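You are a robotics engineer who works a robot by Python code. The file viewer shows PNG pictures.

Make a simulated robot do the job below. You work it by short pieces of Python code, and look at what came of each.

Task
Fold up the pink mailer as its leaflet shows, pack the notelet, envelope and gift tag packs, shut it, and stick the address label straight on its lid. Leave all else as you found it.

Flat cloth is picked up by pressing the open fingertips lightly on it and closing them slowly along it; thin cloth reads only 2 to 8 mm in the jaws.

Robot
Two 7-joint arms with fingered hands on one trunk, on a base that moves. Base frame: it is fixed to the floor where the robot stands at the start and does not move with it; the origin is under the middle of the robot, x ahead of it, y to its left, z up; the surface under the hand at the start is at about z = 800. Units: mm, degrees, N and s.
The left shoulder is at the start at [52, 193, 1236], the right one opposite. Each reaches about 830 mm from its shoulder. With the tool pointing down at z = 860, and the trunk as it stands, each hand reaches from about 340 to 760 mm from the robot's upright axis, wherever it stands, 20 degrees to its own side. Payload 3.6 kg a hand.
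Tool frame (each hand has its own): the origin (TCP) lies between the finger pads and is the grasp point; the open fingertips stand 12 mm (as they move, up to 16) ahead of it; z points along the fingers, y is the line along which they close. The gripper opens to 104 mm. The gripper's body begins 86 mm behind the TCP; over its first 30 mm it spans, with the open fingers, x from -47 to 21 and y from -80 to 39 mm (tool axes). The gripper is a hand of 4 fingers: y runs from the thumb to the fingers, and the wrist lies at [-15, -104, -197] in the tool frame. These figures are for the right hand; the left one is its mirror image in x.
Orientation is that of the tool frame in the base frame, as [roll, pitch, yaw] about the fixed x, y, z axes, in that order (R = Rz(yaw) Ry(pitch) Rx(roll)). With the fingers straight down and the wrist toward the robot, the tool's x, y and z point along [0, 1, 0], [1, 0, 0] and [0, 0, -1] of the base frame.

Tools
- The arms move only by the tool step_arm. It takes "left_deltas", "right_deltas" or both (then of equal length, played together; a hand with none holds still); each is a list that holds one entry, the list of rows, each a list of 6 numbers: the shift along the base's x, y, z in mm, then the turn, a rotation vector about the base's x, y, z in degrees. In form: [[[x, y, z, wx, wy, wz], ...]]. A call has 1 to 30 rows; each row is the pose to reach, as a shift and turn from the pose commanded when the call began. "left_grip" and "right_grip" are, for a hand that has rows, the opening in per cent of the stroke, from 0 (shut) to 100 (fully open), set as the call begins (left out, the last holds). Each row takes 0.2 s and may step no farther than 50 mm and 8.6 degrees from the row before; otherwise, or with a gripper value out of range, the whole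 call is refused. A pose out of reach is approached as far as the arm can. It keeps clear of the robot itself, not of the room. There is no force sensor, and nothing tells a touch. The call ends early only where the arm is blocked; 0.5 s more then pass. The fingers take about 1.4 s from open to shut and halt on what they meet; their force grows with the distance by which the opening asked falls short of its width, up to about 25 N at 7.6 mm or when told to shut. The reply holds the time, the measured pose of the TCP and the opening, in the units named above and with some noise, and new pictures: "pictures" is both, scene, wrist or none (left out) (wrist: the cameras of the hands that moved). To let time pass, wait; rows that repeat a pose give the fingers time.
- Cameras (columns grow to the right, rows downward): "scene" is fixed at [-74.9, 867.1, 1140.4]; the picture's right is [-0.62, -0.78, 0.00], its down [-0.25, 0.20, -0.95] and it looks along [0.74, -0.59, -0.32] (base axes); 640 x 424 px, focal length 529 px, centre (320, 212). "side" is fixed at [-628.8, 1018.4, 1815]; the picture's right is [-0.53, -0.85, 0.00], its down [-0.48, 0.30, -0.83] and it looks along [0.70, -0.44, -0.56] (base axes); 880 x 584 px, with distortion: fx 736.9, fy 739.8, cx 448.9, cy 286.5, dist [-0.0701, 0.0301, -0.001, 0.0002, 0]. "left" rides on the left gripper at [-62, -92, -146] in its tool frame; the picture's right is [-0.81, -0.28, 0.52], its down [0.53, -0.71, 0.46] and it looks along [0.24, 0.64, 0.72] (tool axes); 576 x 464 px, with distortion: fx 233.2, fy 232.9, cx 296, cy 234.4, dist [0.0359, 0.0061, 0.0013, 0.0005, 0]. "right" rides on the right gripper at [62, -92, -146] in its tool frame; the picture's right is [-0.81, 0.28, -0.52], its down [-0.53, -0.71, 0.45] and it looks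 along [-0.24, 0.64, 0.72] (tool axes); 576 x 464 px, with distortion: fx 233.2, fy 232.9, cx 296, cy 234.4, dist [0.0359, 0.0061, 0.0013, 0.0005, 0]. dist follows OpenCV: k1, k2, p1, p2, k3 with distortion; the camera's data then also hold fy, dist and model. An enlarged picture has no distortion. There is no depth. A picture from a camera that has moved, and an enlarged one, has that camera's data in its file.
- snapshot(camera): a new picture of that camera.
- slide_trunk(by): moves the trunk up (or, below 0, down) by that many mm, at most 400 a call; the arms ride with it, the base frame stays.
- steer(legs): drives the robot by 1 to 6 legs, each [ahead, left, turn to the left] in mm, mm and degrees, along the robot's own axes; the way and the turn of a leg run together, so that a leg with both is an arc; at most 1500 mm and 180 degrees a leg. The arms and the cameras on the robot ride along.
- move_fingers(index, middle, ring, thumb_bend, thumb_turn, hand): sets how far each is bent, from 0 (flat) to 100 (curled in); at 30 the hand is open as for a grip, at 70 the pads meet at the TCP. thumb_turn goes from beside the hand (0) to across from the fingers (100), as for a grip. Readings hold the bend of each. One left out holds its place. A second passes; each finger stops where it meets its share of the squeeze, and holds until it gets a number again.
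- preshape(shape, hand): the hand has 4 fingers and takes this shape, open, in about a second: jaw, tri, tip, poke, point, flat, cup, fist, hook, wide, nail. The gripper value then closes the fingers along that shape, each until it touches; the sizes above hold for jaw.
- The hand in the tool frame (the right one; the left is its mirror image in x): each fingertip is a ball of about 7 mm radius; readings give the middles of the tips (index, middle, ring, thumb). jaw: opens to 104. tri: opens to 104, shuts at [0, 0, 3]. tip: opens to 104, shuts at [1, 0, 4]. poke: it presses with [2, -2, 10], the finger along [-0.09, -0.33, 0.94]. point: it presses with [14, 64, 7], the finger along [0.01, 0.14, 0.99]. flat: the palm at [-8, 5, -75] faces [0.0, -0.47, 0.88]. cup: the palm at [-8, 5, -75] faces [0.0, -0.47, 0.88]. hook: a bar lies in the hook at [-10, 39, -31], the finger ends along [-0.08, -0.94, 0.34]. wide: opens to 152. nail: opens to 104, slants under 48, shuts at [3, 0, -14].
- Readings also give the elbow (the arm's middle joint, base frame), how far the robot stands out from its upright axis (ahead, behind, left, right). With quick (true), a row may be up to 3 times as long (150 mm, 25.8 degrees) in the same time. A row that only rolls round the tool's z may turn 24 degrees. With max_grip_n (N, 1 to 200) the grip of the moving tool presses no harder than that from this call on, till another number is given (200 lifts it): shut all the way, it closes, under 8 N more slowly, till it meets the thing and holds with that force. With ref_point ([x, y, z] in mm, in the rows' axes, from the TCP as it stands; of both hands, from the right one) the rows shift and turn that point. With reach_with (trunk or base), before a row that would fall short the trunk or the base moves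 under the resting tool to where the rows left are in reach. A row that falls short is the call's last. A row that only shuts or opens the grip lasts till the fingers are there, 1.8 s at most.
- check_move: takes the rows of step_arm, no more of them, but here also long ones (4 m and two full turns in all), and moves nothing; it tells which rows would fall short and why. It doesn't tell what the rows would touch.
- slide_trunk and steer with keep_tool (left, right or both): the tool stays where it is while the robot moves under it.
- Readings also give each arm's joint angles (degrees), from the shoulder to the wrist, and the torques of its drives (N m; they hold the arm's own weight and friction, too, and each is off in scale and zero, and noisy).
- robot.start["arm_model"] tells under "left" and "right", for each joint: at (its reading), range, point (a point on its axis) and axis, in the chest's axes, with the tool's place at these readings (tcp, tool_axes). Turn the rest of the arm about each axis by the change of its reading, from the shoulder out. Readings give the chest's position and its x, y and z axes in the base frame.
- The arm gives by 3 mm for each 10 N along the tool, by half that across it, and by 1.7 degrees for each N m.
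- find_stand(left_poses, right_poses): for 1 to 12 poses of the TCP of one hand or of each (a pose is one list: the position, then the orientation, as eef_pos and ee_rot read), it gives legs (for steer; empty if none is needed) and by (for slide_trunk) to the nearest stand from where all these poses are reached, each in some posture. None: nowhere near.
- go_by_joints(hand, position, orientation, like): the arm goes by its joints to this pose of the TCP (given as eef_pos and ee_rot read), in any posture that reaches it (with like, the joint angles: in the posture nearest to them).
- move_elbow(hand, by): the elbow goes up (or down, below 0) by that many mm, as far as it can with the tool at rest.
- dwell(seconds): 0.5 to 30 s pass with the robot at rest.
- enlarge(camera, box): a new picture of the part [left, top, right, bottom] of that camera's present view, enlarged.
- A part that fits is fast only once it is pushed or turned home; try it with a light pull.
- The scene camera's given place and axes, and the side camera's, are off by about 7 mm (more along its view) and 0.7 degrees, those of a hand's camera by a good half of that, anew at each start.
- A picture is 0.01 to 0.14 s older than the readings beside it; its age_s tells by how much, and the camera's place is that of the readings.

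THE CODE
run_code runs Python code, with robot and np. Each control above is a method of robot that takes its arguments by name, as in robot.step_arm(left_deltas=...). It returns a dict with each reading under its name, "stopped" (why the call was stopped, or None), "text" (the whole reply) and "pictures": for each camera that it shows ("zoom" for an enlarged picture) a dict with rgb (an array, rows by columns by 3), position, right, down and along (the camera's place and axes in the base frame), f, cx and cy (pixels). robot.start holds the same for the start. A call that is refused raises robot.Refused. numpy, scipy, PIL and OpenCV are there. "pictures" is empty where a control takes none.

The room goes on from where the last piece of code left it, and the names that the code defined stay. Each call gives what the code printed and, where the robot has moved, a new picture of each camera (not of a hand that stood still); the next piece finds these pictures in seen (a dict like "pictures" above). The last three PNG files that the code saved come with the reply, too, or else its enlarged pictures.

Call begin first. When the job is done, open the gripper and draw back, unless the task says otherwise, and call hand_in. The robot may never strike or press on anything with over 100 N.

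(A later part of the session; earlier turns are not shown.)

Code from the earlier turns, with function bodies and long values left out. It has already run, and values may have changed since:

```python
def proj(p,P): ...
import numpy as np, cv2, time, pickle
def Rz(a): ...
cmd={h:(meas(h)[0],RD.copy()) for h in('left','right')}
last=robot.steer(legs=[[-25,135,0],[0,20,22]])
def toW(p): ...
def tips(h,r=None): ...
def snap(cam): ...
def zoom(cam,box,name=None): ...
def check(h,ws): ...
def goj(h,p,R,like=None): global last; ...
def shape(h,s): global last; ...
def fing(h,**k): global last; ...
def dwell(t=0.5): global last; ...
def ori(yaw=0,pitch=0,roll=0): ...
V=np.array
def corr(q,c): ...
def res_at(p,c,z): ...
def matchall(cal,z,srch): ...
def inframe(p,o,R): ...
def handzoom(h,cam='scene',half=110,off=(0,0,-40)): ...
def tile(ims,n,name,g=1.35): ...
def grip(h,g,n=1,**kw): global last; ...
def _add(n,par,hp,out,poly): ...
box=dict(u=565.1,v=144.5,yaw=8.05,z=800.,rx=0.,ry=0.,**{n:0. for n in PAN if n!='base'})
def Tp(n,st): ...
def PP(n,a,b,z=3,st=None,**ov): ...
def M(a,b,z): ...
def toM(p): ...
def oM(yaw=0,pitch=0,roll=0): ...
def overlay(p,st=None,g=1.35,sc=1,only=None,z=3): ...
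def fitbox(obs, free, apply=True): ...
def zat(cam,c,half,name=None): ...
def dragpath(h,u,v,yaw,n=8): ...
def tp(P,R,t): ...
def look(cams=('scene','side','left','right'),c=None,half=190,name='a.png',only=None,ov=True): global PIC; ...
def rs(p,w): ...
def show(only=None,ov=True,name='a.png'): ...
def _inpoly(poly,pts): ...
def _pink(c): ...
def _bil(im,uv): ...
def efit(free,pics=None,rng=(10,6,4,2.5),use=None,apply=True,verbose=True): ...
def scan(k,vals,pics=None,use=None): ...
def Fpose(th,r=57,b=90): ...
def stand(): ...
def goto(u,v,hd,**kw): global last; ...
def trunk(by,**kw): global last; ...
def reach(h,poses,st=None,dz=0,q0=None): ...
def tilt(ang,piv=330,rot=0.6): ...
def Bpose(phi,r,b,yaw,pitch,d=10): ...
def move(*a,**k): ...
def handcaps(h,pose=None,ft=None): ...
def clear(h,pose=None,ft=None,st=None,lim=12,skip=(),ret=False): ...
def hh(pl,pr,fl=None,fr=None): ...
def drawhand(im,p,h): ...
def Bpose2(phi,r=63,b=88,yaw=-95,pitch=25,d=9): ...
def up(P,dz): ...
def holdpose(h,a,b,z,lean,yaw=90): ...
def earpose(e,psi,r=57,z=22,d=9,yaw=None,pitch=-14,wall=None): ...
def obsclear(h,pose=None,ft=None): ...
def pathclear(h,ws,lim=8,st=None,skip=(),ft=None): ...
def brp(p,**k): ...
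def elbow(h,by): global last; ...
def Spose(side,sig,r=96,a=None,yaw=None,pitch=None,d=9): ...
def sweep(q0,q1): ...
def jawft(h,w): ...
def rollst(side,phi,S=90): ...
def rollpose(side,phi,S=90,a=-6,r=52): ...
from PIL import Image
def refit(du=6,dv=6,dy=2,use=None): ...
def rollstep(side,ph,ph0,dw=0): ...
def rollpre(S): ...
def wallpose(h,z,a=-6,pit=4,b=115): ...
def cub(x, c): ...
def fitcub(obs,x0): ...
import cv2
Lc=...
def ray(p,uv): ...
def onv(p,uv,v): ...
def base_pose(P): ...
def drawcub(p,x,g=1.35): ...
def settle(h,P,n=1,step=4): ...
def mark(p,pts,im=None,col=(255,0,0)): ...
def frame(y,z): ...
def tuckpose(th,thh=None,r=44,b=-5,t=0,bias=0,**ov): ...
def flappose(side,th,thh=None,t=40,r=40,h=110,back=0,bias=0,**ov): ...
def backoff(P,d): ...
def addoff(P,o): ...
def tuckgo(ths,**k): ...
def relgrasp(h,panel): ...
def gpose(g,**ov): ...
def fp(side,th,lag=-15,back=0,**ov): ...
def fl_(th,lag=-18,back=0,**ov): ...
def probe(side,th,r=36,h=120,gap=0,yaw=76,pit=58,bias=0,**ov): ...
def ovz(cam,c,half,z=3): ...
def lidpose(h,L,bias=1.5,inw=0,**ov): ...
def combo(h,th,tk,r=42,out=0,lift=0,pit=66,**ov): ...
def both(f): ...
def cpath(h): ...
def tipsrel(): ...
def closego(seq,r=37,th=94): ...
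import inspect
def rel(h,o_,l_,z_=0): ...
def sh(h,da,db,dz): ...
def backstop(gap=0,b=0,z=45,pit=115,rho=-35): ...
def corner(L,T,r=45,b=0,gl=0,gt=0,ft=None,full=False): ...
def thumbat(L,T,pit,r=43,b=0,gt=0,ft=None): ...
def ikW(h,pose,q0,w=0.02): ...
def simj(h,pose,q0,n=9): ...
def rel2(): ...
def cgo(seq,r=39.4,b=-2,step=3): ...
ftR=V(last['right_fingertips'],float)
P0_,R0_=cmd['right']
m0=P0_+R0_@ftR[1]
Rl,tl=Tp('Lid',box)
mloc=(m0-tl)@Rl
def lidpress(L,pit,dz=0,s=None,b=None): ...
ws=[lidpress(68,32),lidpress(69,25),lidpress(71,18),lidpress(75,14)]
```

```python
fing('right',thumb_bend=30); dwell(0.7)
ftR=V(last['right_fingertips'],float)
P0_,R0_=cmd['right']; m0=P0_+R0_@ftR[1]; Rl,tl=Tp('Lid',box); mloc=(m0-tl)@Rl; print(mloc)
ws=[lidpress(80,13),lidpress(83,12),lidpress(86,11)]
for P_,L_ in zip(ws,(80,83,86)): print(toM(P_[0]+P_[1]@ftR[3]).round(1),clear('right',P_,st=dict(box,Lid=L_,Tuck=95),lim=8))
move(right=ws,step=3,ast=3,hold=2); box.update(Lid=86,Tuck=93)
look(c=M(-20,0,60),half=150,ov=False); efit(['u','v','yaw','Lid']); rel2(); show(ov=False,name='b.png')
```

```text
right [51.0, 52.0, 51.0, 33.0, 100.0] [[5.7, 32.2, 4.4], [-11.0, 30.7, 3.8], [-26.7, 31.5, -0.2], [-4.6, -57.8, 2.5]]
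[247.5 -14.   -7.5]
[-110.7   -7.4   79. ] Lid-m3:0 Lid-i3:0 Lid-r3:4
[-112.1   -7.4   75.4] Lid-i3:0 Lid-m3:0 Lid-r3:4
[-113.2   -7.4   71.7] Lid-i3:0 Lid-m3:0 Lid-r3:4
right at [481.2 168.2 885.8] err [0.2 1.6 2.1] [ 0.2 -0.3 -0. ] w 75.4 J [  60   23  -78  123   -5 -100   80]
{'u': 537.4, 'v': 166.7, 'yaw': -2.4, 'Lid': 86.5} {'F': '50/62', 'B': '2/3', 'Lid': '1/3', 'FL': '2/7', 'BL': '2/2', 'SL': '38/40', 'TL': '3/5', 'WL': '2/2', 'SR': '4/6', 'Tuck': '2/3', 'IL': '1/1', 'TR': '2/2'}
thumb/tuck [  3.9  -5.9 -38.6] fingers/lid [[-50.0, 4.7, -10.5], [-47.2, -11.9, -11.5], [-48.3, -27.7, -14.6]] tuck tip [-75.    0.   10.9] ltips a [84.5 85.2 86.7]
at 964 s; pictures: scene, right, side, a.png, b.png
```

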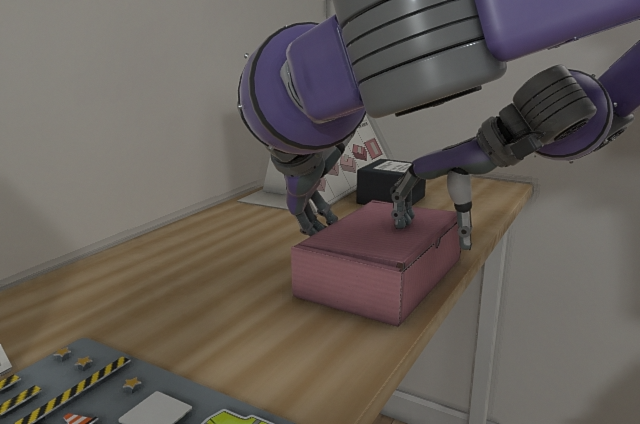

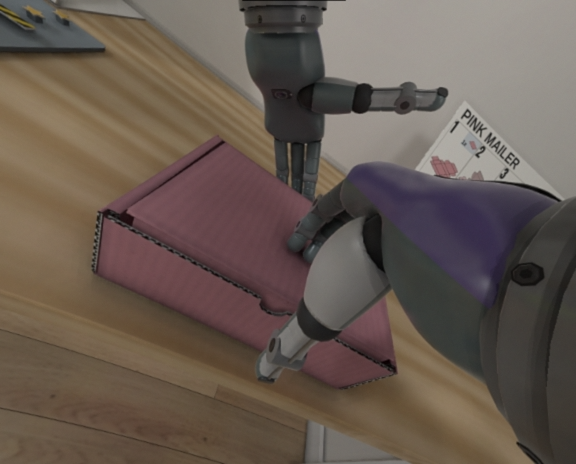

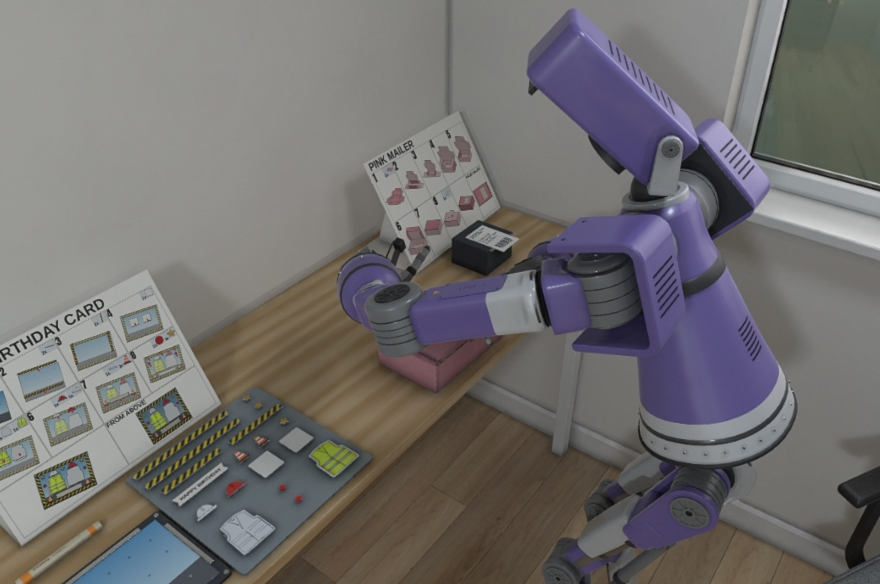

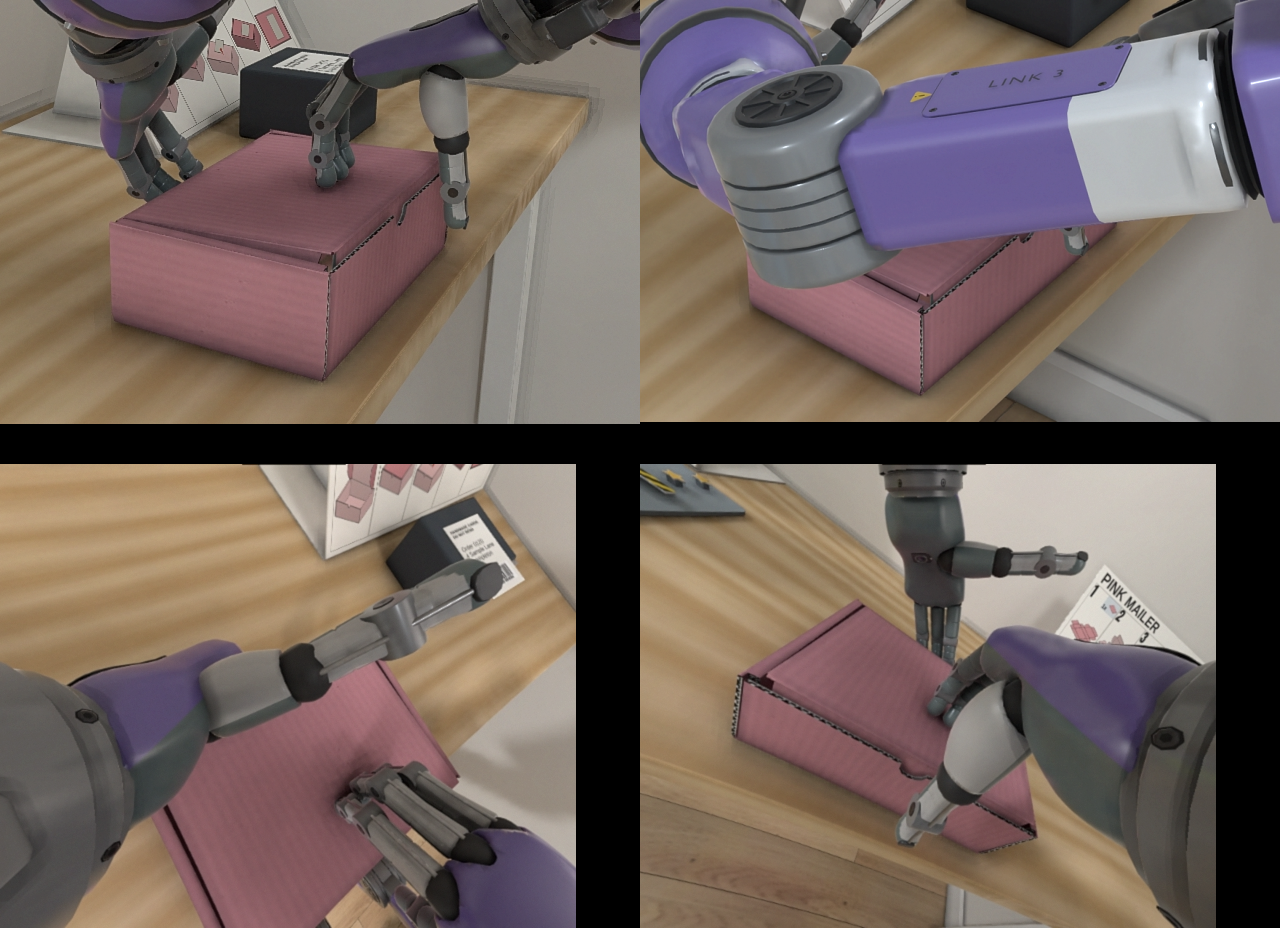

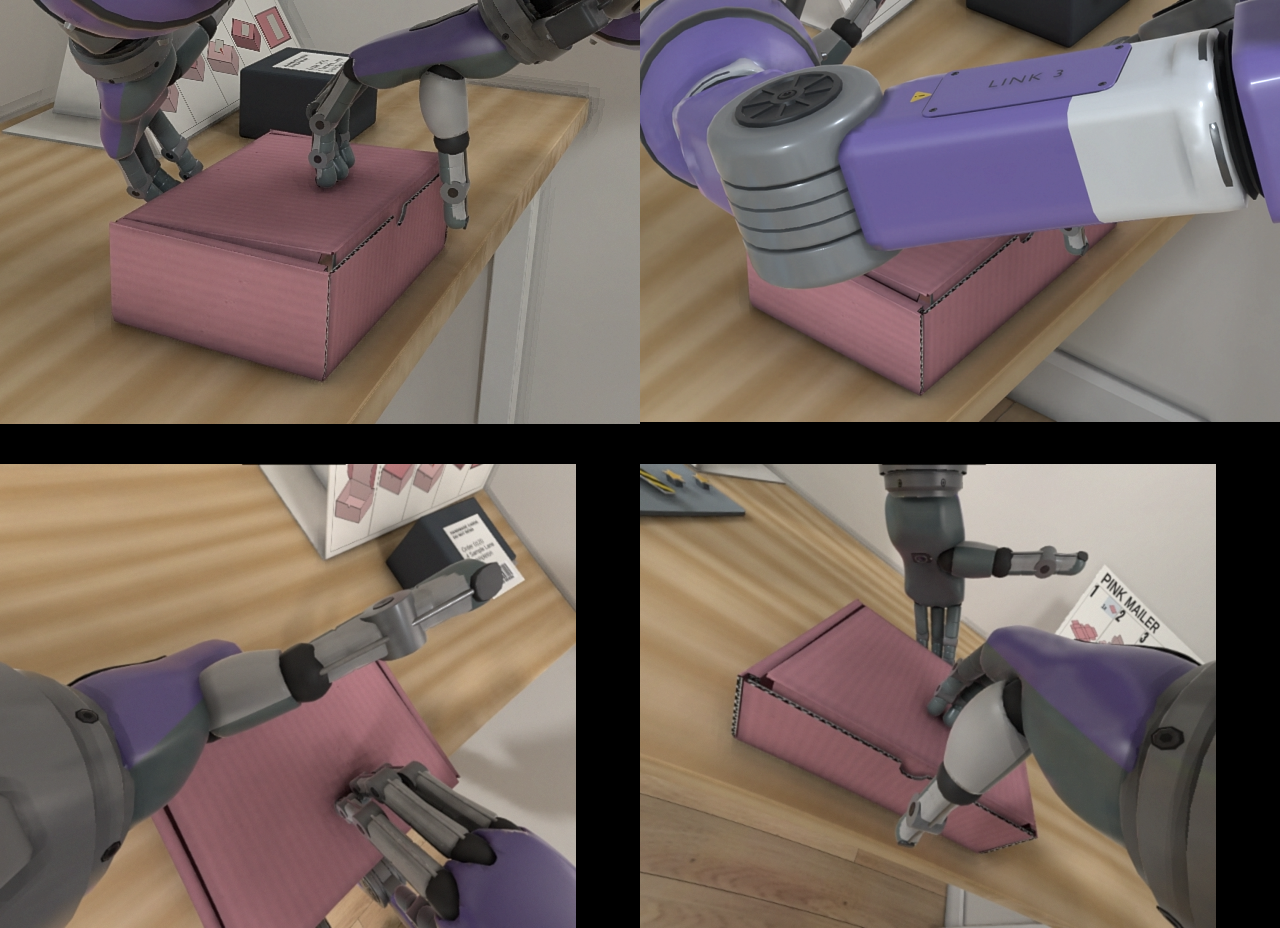

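```python
tq0=V(last['right_joint torques'],float)
for i_ in range(4):
    move(right=[sh('right',0,0,-3.5)],step=2,hold=2)
    print(toM(tips('right'))[:3].round(1).tolist(), (V(last['right_joint torques'])-tq0).round(1), last['right_bend'])
box.update(Lid=89,Tuck=90)
look(c=M(-20,0,60),half=150,ov=False); efit(['u','v','yaw','Lid']); rel2()
```

```text
right at [480.  168.1 881. ] err [-1.   1.5  0.8] [ 0.2 -0.2  0.2] w 75.5 J [ 59  24 -78 123  -6 -99  80]
[[-25.0, 4.9, 83.0], [-27.7, -11.7, 84.1], [-26.4, -27.5, 87.2]] [ 0.6  0.3  0.2  0.5 -0.  -0.3 -0. ] [51.0, 53.0, 51.0, 33.0, 100.0]
right at [479.7 167.6 877.2] err [-1.3  1.   0.5] [ 0.1 -0.3  0.1] w 75.9 J [ 59  24 -79 122  -6 -99  80]
[[-25.2, 4.3, 79.2], [-28.0, -12.3, 80.4], [-26.7, -28.1, 83.5]] [ 0.  -0.2 -0.3 -0.2 -0.  -0.2  0. ] [51.0, 53.0, 51.0, 33.0, 100.0]
right at [480.4 167.  875.9] err [-0.6  0.4  2.7] [ 0.1 -0.2  0.1] w 75.8 J [ 59  23 -79 122  -6 -99  80]
[[-24.5, 3.7, 77.8], [-27.8, -12.1, 78.1], [-26.0, -28.7, 82.2]] [-0.2 -0.1 -0.9 -0.9  0.3 -0.1 -0. ] [51.0, 54.0, 51.0, 33.0, 100.0]
right at [481.1 167.3 875.4] err [0.  0.7 5.7] [ 0.2 -1.   0.1] w 75.2 J [ 59  23 -79 122  -7 -98  80]
[[-25.4, 3.6, 78.3], [-27.2, -11.8, 78.0], [-25.4, -28.4, 82.1]] [-2.2  0.4 -3.1 -3.4  1.4 -0.2 -0.1] [52.0, 54.0, 51.0, 33.0, 100.0]
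{'u': 537.9, 'v': 165.4, 'yaw': -2.5, 'Lid': 89.9} {'F': '57/59', 'B': '1/3', 'Lid': '5/5', 'FL': '4/7', 'BL': '1/1', 'SL': '38/44', 'TL': '3/5', 'SR': '2/4', 'TR': '2/2', 'IR': '0/1'}
thumb/tuck [  6.1  -5.8 -39.1] fingers/lid [[-48.5, 4.8, -6.8], [-46.7, -10.7, -6.5], [-48.6, -27.3, -10.5]] tuck tip [-74.7   0.    2.2] ltips a [84.2 84.9 86.4]
at 967 s; pictures: scene, right, side, a.png
```

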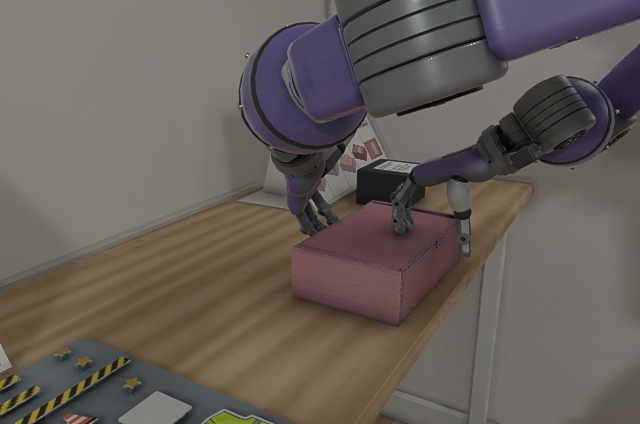

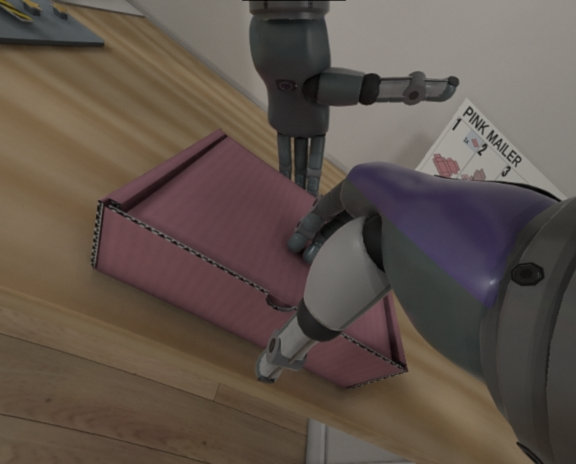

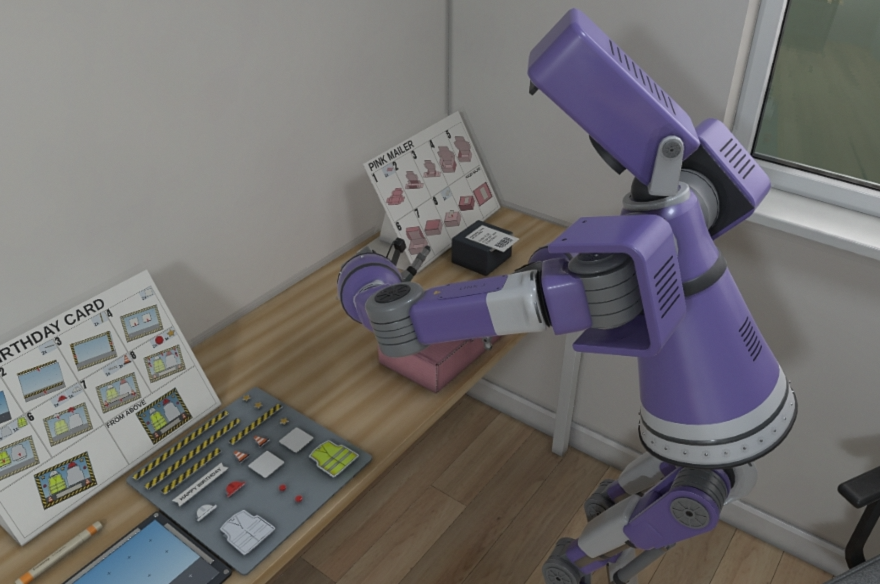

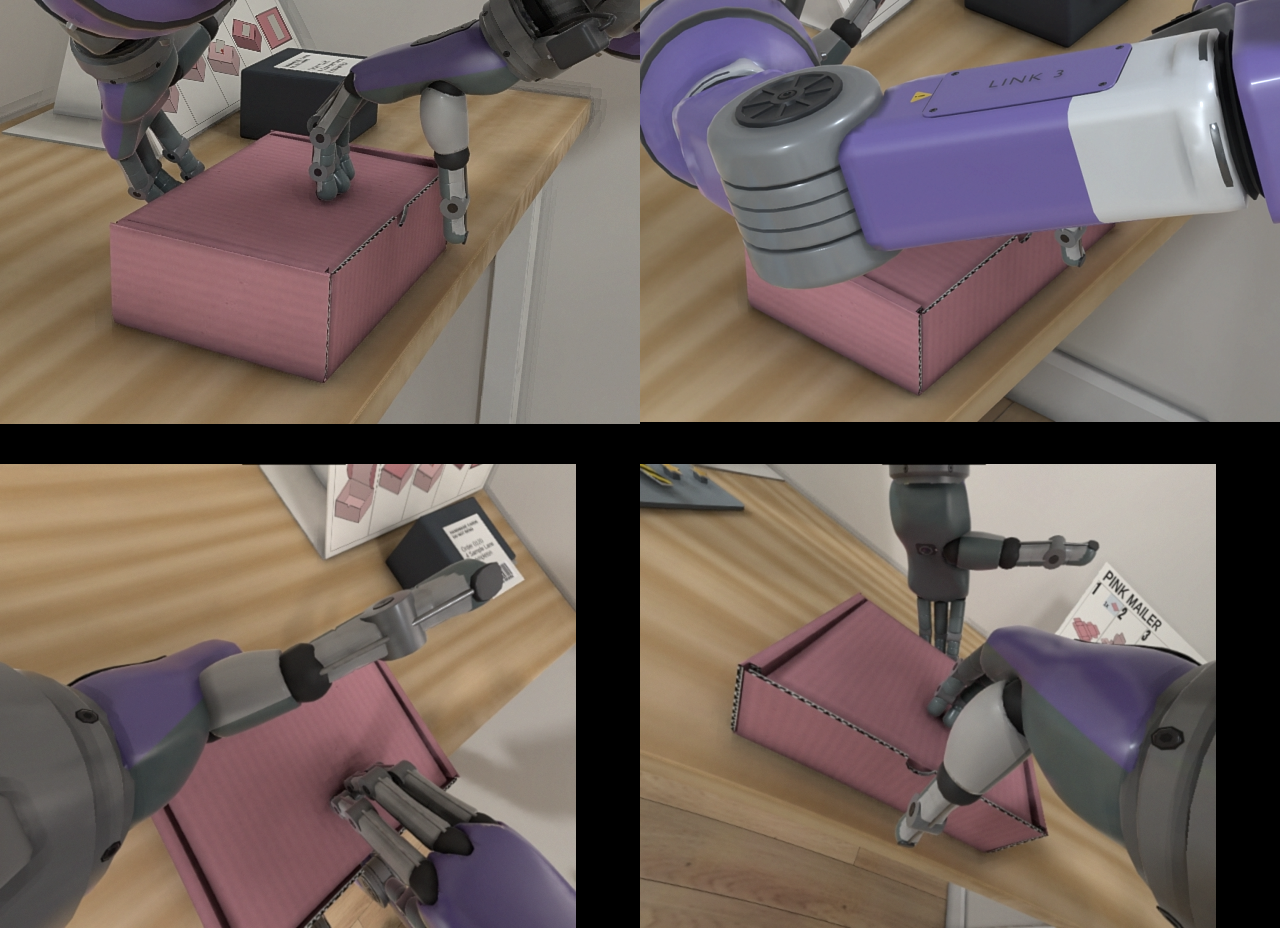

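```python
dwell(1.5)
move(right=[sh('right',0,0,12),sh('right',0,0,22)],step=2,hold=1)
move(right=[sh('right',0,0,40)],step=8,hold=3)
dwell(2)
look(c=M(-20,0,60),half=150,ov=False); scan('Lid',np.arange(70,92,1.),use=['Lid','WL','WR','Tuck']); efit(['u','v','yaw','Lid']); rel2()
```

```text
right at [480.3 166.5 891.3] err [-0.7 -0.1 -0.4] [0.  0.1 0.2] w 75.8 J [  60   23  -77  124   -4 -101   79]
right at [480.6 166.3 931.5] err [-0.4 -0.3 -0.2] [0.  0.1 0.2] w 75.8 J [  63   22  -74  128   -1 -107   76]
Lid [(22, 83.7), (21, 84.4), (21, 83.2), (19, 84.0)]
{'u': 537.9, 'v': 165.3, 'yaw': -2.5, 'Lid': 90.2} {'F': '66/67', 'B': '1/3', 'Lid': '4/4', 'FL': '5/7', 'SL': '41/44', 'TL': '3/4', 'SR': '9/10', 'IL': '1/1', 'IR': '1/1'}
thumb/tuck [-52.1  -7.1 -38.6] fingers/lid [[-49.3, 3.7, -62.7], [-46.3, -12.8, -63.4], [-49.5, -28.3, -66.5]] tuck tip [-74.3   0.    1.3] ltips a [84.5 85.2 86.7]
at 975 s; pictures: scene, right, side, a.png
```

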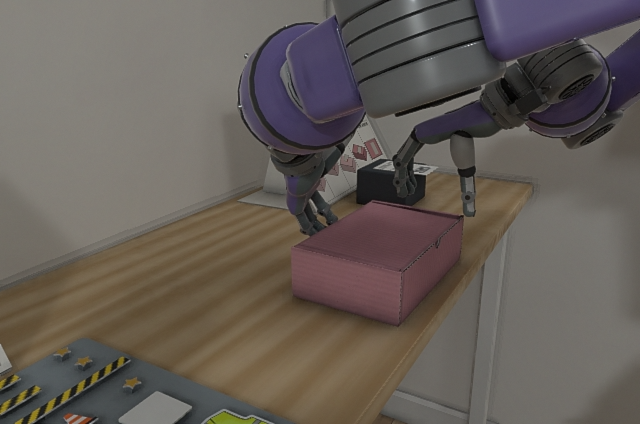

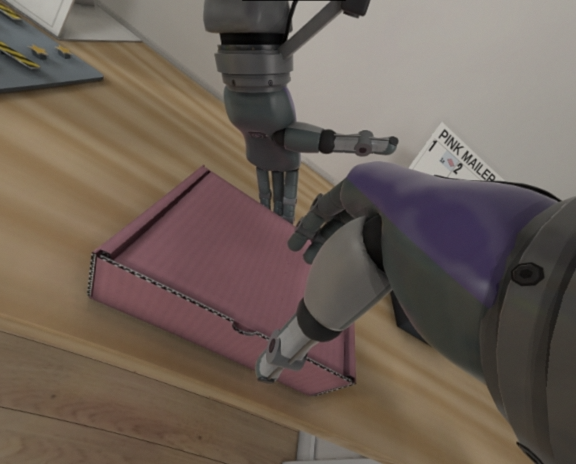

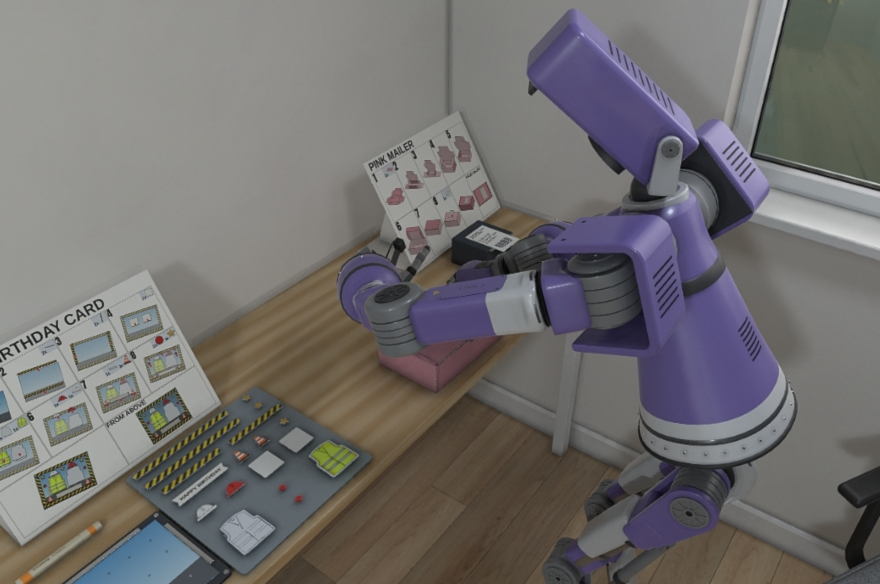

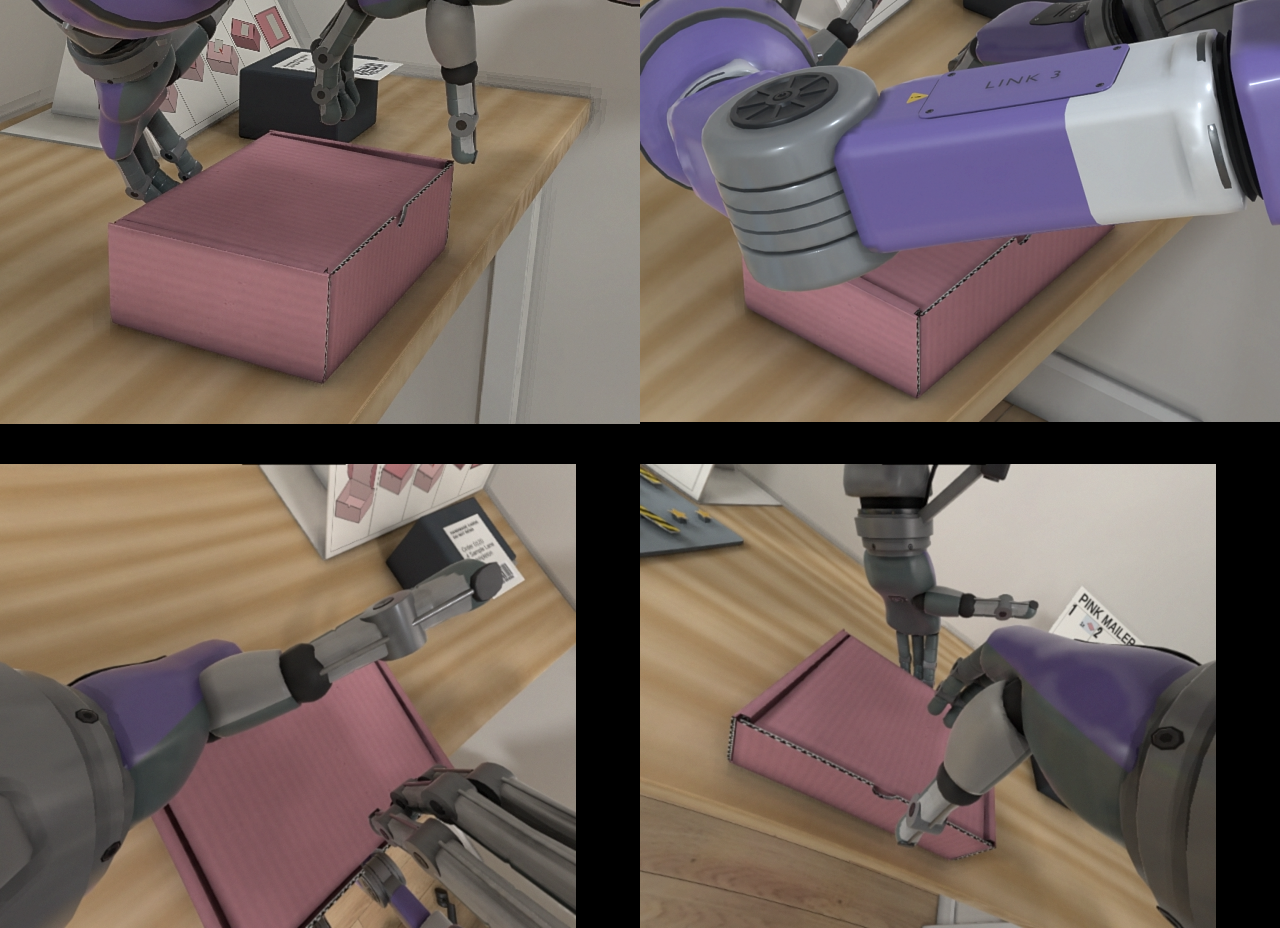

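```python
move(left=[sh('left',15,0,0),sh('left',25,30,70),sh('left',10,140,190)],step=20)
shape('left','jaw')
move(right=[(M(0,-80,190),ori(0,15,0)),(M(40,-250,230),ori(-5,25,0))],step=25,hold=2)
look(c=M(0,-60,60),half=260,ov=False); efit(['u','v','yaw','Lid'])
z1=zat('side',V([800,-200,930.]),150,'b.png'); z2=zat('scene',V([800,-200,930.]),150,'c.png')
```

```text
left at [ 594.9  317.2 1076.2] err [3.1 0.  1.1] [-0.1  0.   0.2] w 150.2 J [107  44 -81  71 117 -80  24]
left jaw [32.0, 30.0, 30.0, 36.0, 95.0] [[-6.7, 55.9, 3.9], [12.0, 59.3, 4.2], [29.1, 59.9, -0.3], [-6.0, -59.8, 0.7]]
right at [ 564.7  -84.5 1030.8] err [-2.4  1.7  0.8] [-0.1  0.  -0.1] w 75.8 J [ 61  71 -51 136  15 -69  74]
{'u': 537.2, 'v': 167.7, 'yaw': -2.3, 'Lid': 89.8} {'F': '39/46', 'B': '1/1', 'Lid': '3/5', 'FL': '6/8', 'BL': '4/4', 'SL': '33/33', 'TL': '3/3', 'SR': '15/17', 'Tuck': '1/1', 'TR': '2/3', 'IR': '0/1'}
at 986 s; pictures: scene, right, left, side, a.png, b.png, c.png
```

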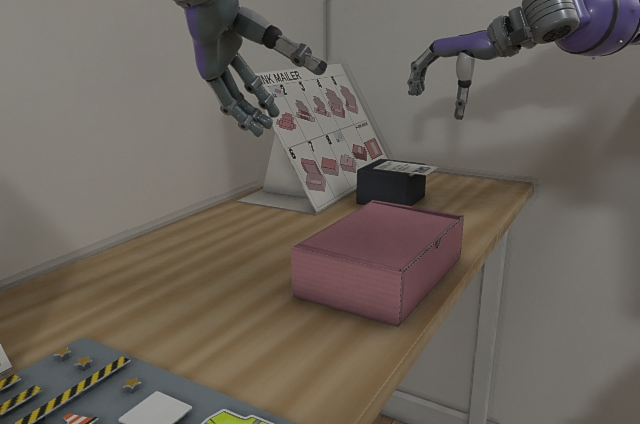

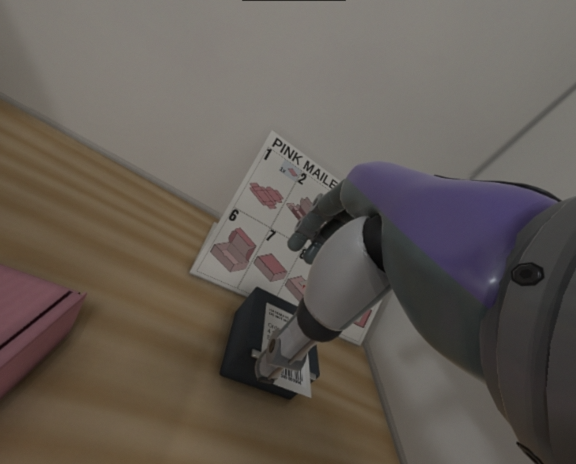

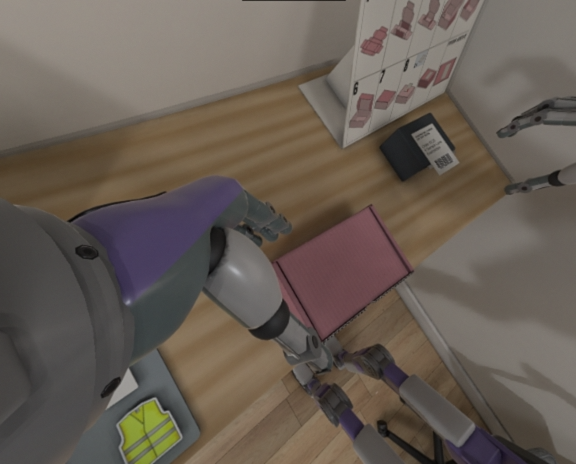

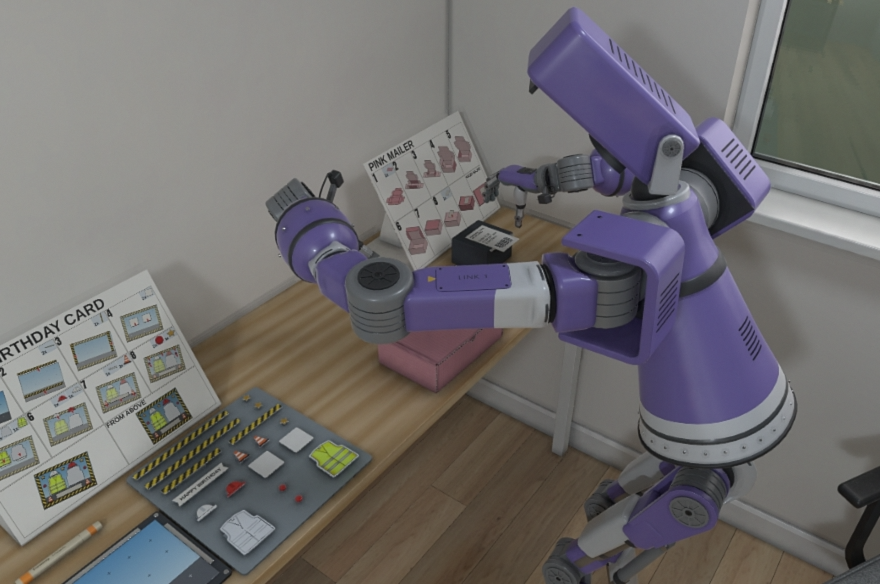

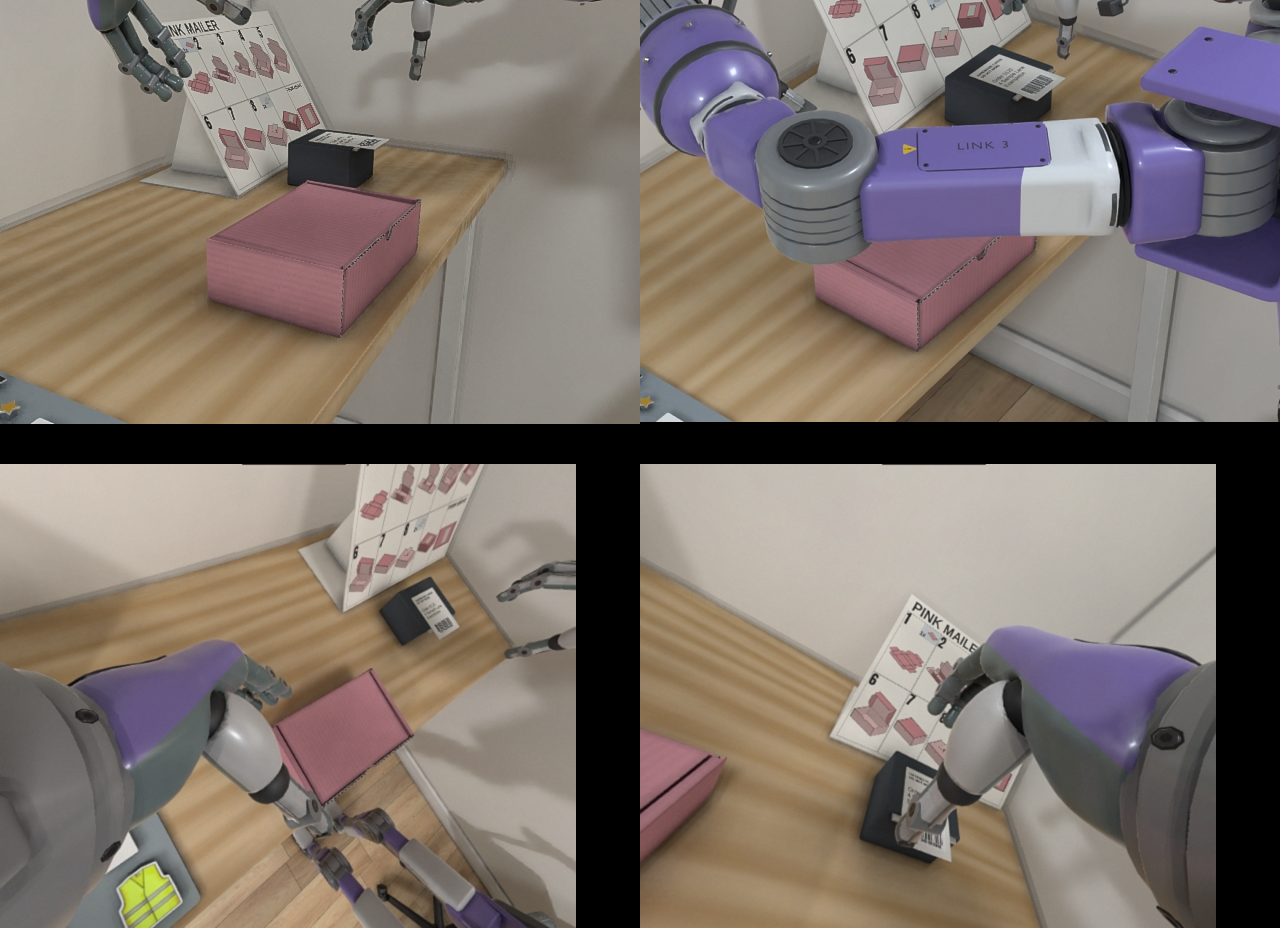

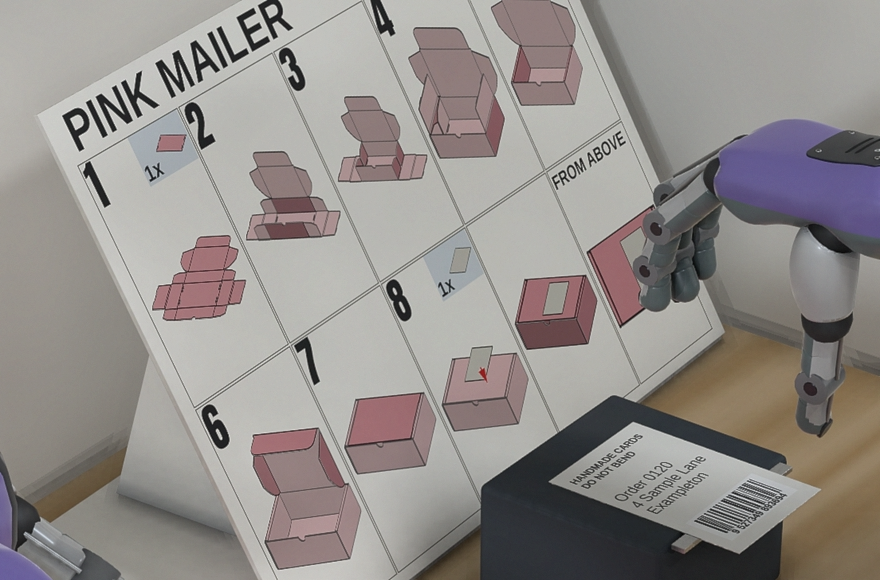

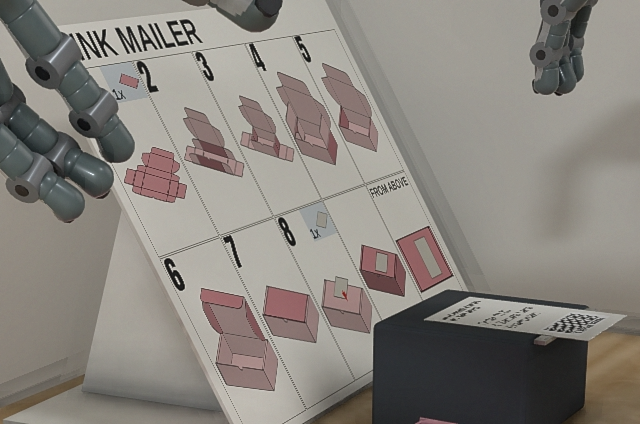

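```python
def flip(tilt=0,yaw=0,roll=0):
    t_=np.radians(tilt); return Rz(yaw)@frame([-np.sin(t_),0,-np.cos(t_)],[np.cos(t_),0,-np.sin(t_)])@Rz(roll)
print(flip().round(2), np.linalg.det(flip()))
gLab=(V([591,-187,876.5]),flip(0,-0.6))
plc=(M(-42,-21,100),flip(16,box['yaw']))
for q0_ in([30,20,0,100,90,-40,90],[30,20,0,100,-90,-40,-90],[30,20,0,100,90,40,90],[30,20,0,100,-90,40,-90],[30,20,0,100,150,40,0],[30,20,0,100,0,-30,160]):
    q_=q0_; o_=[]
    for P_ in[(gLab[0]+V([-60,0,100]),gLab[1]),gLab,(gLab[0]+V([-40,150,90]),flip(8)),plc]:
        q_,er_=ikW('right',P_,q_); o_.append((q_.round().astype(int).tolist(),round(float(er_),1)))
    print(o_)
```

```text
[[ 0.  0.  1.]
 [-1.  0.  0.]
 [ 0. -1.  0.]] 1.0
[([18, -1, 33, 132, 26, -81, 155], 0.0), ([21, -3, 29, 108, 24, -60, 147], 0.0), ([20, -20, 9, 135, -7, -86, 160], 0.0), ([1, -20, -19, 129, -19, -74, 169], 50.0)]
[([7, 89, -22, 132, 1, -43, -92], 0.0), ([27, 64, -38, 108, 2, -36, -112], 0.0), ([42, 52, -44, 135, 13, -80, -120], 0.0), ([44, 16, -65, 122, -7, -102, -114], 0.0)]
[([-24, 118, -7, 132, 161, 48, 132], 0.1), ([-59, 131, 14, 108, 155, 49, 149], 0.0), ([-41, 144, 7, 134, 161, 56, 153], 42.4), ([-63, 144, 31, 132, 161, 50, 146], 110.9)]
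[([18, -1, 33, 132, -154, 81, -25], 0.0), ([21, -3, 29, 108, -156, 60, -33], 0.0), ([92, 61, -100, 134, -161, 72, 89], 4.3), ([81, 21, -100, 122, -161, 98, 104], 0.0)]
[([-24, 118, -7, 132, 161, 47, 132], 0.2), ([-59, 131, 14, 108, 155, 49, 149], 0.0), ([-41, 144, 7, 134, 161, 56, 153], 42.4), ([-63, 144, 31, 132, 161, 50, 146], 110.9)]
[([11, 11, 26, 132, 29, -74, 169], 0.0), ([16, 8, 20, 108, 25, -55, 161], 0.0), ([19, -11, 4, 135, -5, -87, 169], 0.0), ([1, -20, -19, 129, -19, -74, 169], 50.0)]
at 986 s; pictures: none, as the robot has not moved
```

```python
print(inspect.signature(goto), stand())
goto(20,150,0)
print(stand())
shape('right','jaw'); grip('right',36,2)
move(left=[(M(20,190,250),ori(-15,10,0))],step=25,ast=7)
print(last['left_elbow'])
preF=(V([540,-170,1010.]),flip(10,-0.6))
qF=simj('right',preF,[15,75,-30,120,1,-43,-100])
```

```text
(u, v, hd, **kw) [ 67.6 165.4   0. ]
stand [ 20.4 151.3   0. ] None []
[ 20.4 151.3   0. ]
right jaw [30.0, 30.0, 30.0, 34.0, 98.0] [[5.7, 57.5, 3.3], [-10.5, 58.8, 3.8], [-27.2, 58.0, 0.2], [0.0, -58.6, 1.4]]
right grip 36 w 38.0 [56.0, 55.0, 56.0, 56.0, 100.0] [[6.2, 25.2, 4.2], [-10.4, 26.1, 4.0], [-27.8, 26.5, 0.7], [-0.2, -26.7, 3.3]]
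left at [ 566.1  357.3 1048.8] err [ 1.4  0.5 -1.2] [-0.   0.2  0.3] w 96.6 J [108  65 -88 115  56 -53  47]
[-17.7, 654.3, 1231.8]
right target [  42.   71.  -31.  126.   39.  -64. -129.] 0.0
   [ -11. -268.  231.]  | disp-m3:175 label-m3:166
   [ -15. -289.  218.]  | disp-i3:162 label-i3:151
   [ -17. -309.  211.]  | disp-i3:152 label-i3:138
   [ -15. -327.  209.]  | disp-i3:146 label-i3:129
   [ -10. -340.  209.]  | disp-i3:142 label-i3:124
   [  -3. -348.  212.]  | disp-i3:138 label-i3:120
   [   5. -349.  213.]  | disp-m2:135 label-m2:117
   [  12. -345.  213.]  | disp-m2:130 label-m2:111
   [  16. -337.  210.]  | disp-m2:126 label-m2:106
at 994 s; pictures: scene, right, left, side
```

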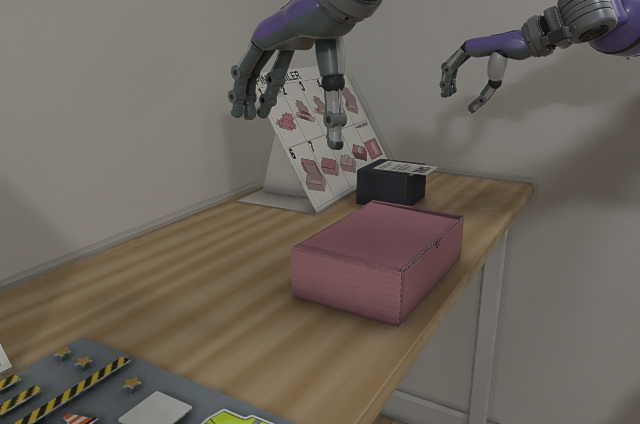

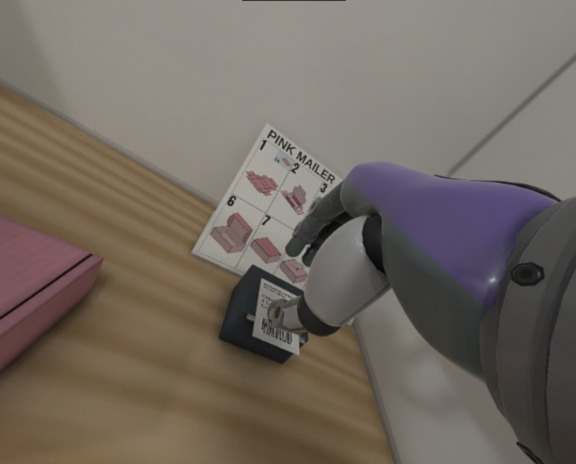

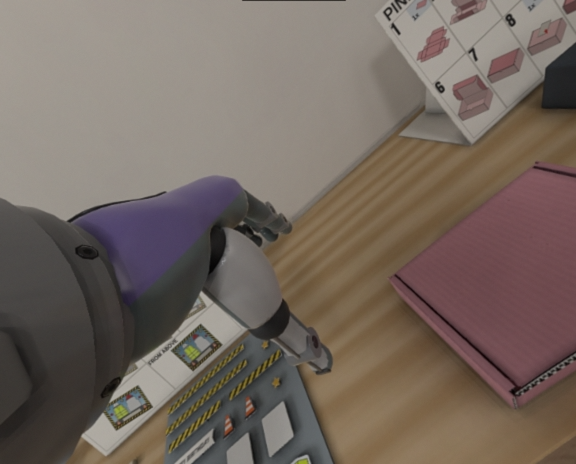

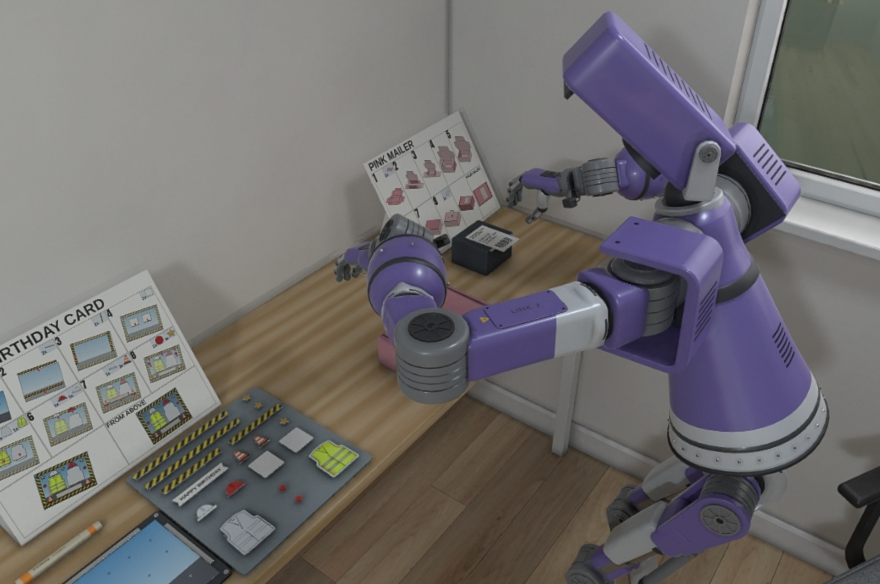

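```python
print(toW(last['right_elbow']))
goj('right',preF[0],preF[1],like=list(map(float,qF)))
print(toW(last['right_elbow']))
pA=snap('right')
ws=[(V([530,-187,930.]),flip(5,-0.6)),(V([535,-187,878.]),flip(0,-0.6))]
print(check('right',ws),pathclear('right',ws,25))
move(right=ws,step=20,hold=3)
print(toW(last['right_elbow']))
pB=snap('right')
def drawlab(p,C,sc=2,box_=None):
    im=np.clip(p['rgb']*1.2,0,255).astype(np.uint8); im=np.ascontiguousarray(cv2.resize(im,None,fx=sc,fy=sc,interpolation=cv2.INTER_CUBIC))
    for c_ in C:
        uv=(proj(p,c_)[0]+.5)*sc-.5; cv2.circle(im,tuple(np.round(uv).astype(int)),3,(255,0,0),1)
    return im
print(Lc)
Image.fromarray(drawlab(pA,Lc)).save('a.png'); Image.fromarray(drawlab(pB,Lc)).save('b.png')
```

```text
[ 164.  -329.4 1151.3]
right goj None [ 540.  -170.4 1009. ] [ 0.  -0.4 -1. ] [-0.  -0.3  0.1] [  44   72  -33  126   38  -63 -128]
[ 136.9 -336.1 1142.8]
every row is in reach
right fingertips at the last pose, as now bent (base frame): [[572.0, 26.0, 853.0], [566.0, 42.0, 852.0], [556.0, 55.0, 852.0], [569.0, 31.0, 905.0]] ('table-m2:21 table-m1:21', {'disp': 65, 'label': 37})
right at [ 535.7 -187.8  877.7] err [ 0.7 -0.8 -0.3] [-0.2  0.1  0.2] w 37.8 J [  23   61  -34  110    2  -39 -115]
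[ 102.8 -313.6 1074.9]
[(array([ 696.1, -149.9,  876.3]), [0.365993133786629, 0.3659931337866482]), (array([ 695. , -225.8,  876.4]), [0.5451163978407967, 0.5451163978406305]), (array([ 581.2, -224.4,  876.1]), [0.21528245835031862, 0.2152824583503931]), (array([ 582.1, -148.7,  876.1]), [0.5247271060779352, 0.5247271060779103])]
Traceback (most recent call last):
  File "code193", line 16, in <module>
    Image.fromarray(drawlab(pA,Lc)).save('a.png'); Image.fromarray(drawlab(pB,Lc)).save('b.png')
                    ~~~~~~~^^^^^^^
  File "code193", line 13, in drawlab
    uv=(proj(p,c_)[0]+.5)*sc-.5; cv2.circle(im,tuple(np.round(uv).astype(int)),3,(255,0,0),1)
        ~~~~^^^^^^
  File "code4", line 12, in proj
    P=np.atleast_2d(np.asarray(P,float)); K,d=camK(p)
                    ~~~~~~~~~~^^^^^^^^^
ValueError: setting an array element with a sequence. The requested array has an inhomogeneous shape after 1 dimensions. The detected shape was (2,) + inhomogeneous part.
at 1004 s; pictures: scene, right, side
```

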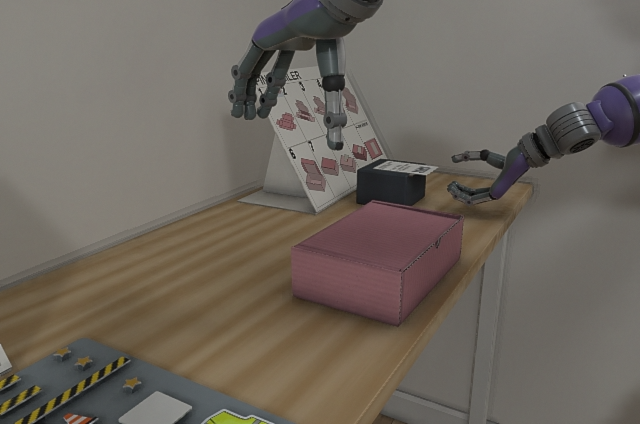

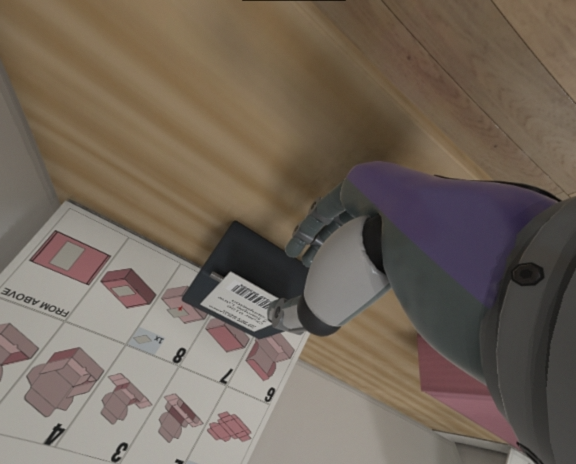

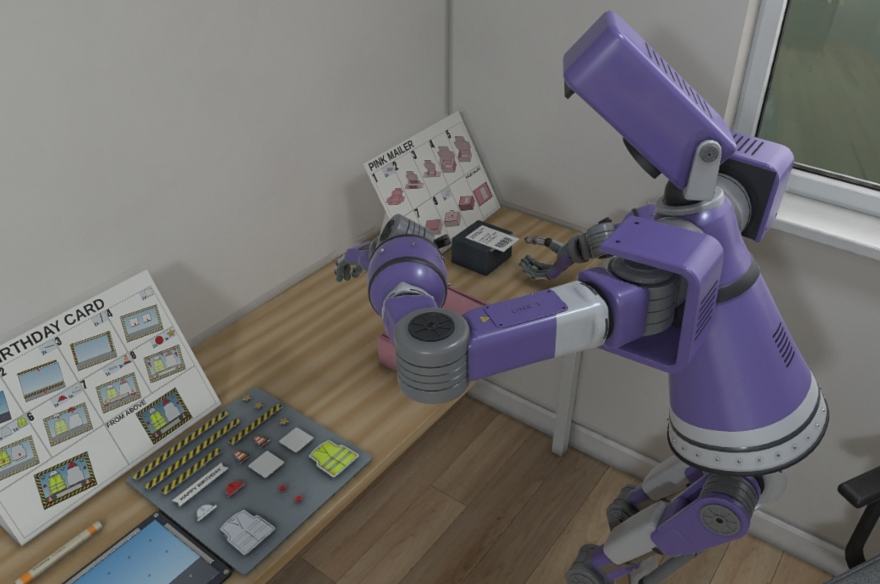

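```python
LC=V([c_[0] for c_ in Lc])
def crop(p,C,pad=30,sc=4):
    im=drawlab(p,C,sc); uv=proj(p,C)*sc; x0,y0=np.maximum(uv.min(0)-pad*sc,0).astype(int); x1,y1=(uv.max(0)+pad*sc).astype(int); return im[y0:y1,x0:x1]
zs_=zat('scene',LC.mean(0)+V([-30,0,0]),90)
tile([crop(pA,LC,sc=4),crop(pB,LC,sc=4)],2,'a.png',1)
Image.fromarray(drawlab(zs_,np.r_[LC,tips('right')],2)).save('b.png')
zf=zoom('right',[20,205,130,294],'c.png')
```

```text
at 1008 s; pictures: a.png, b.png, c.png
```

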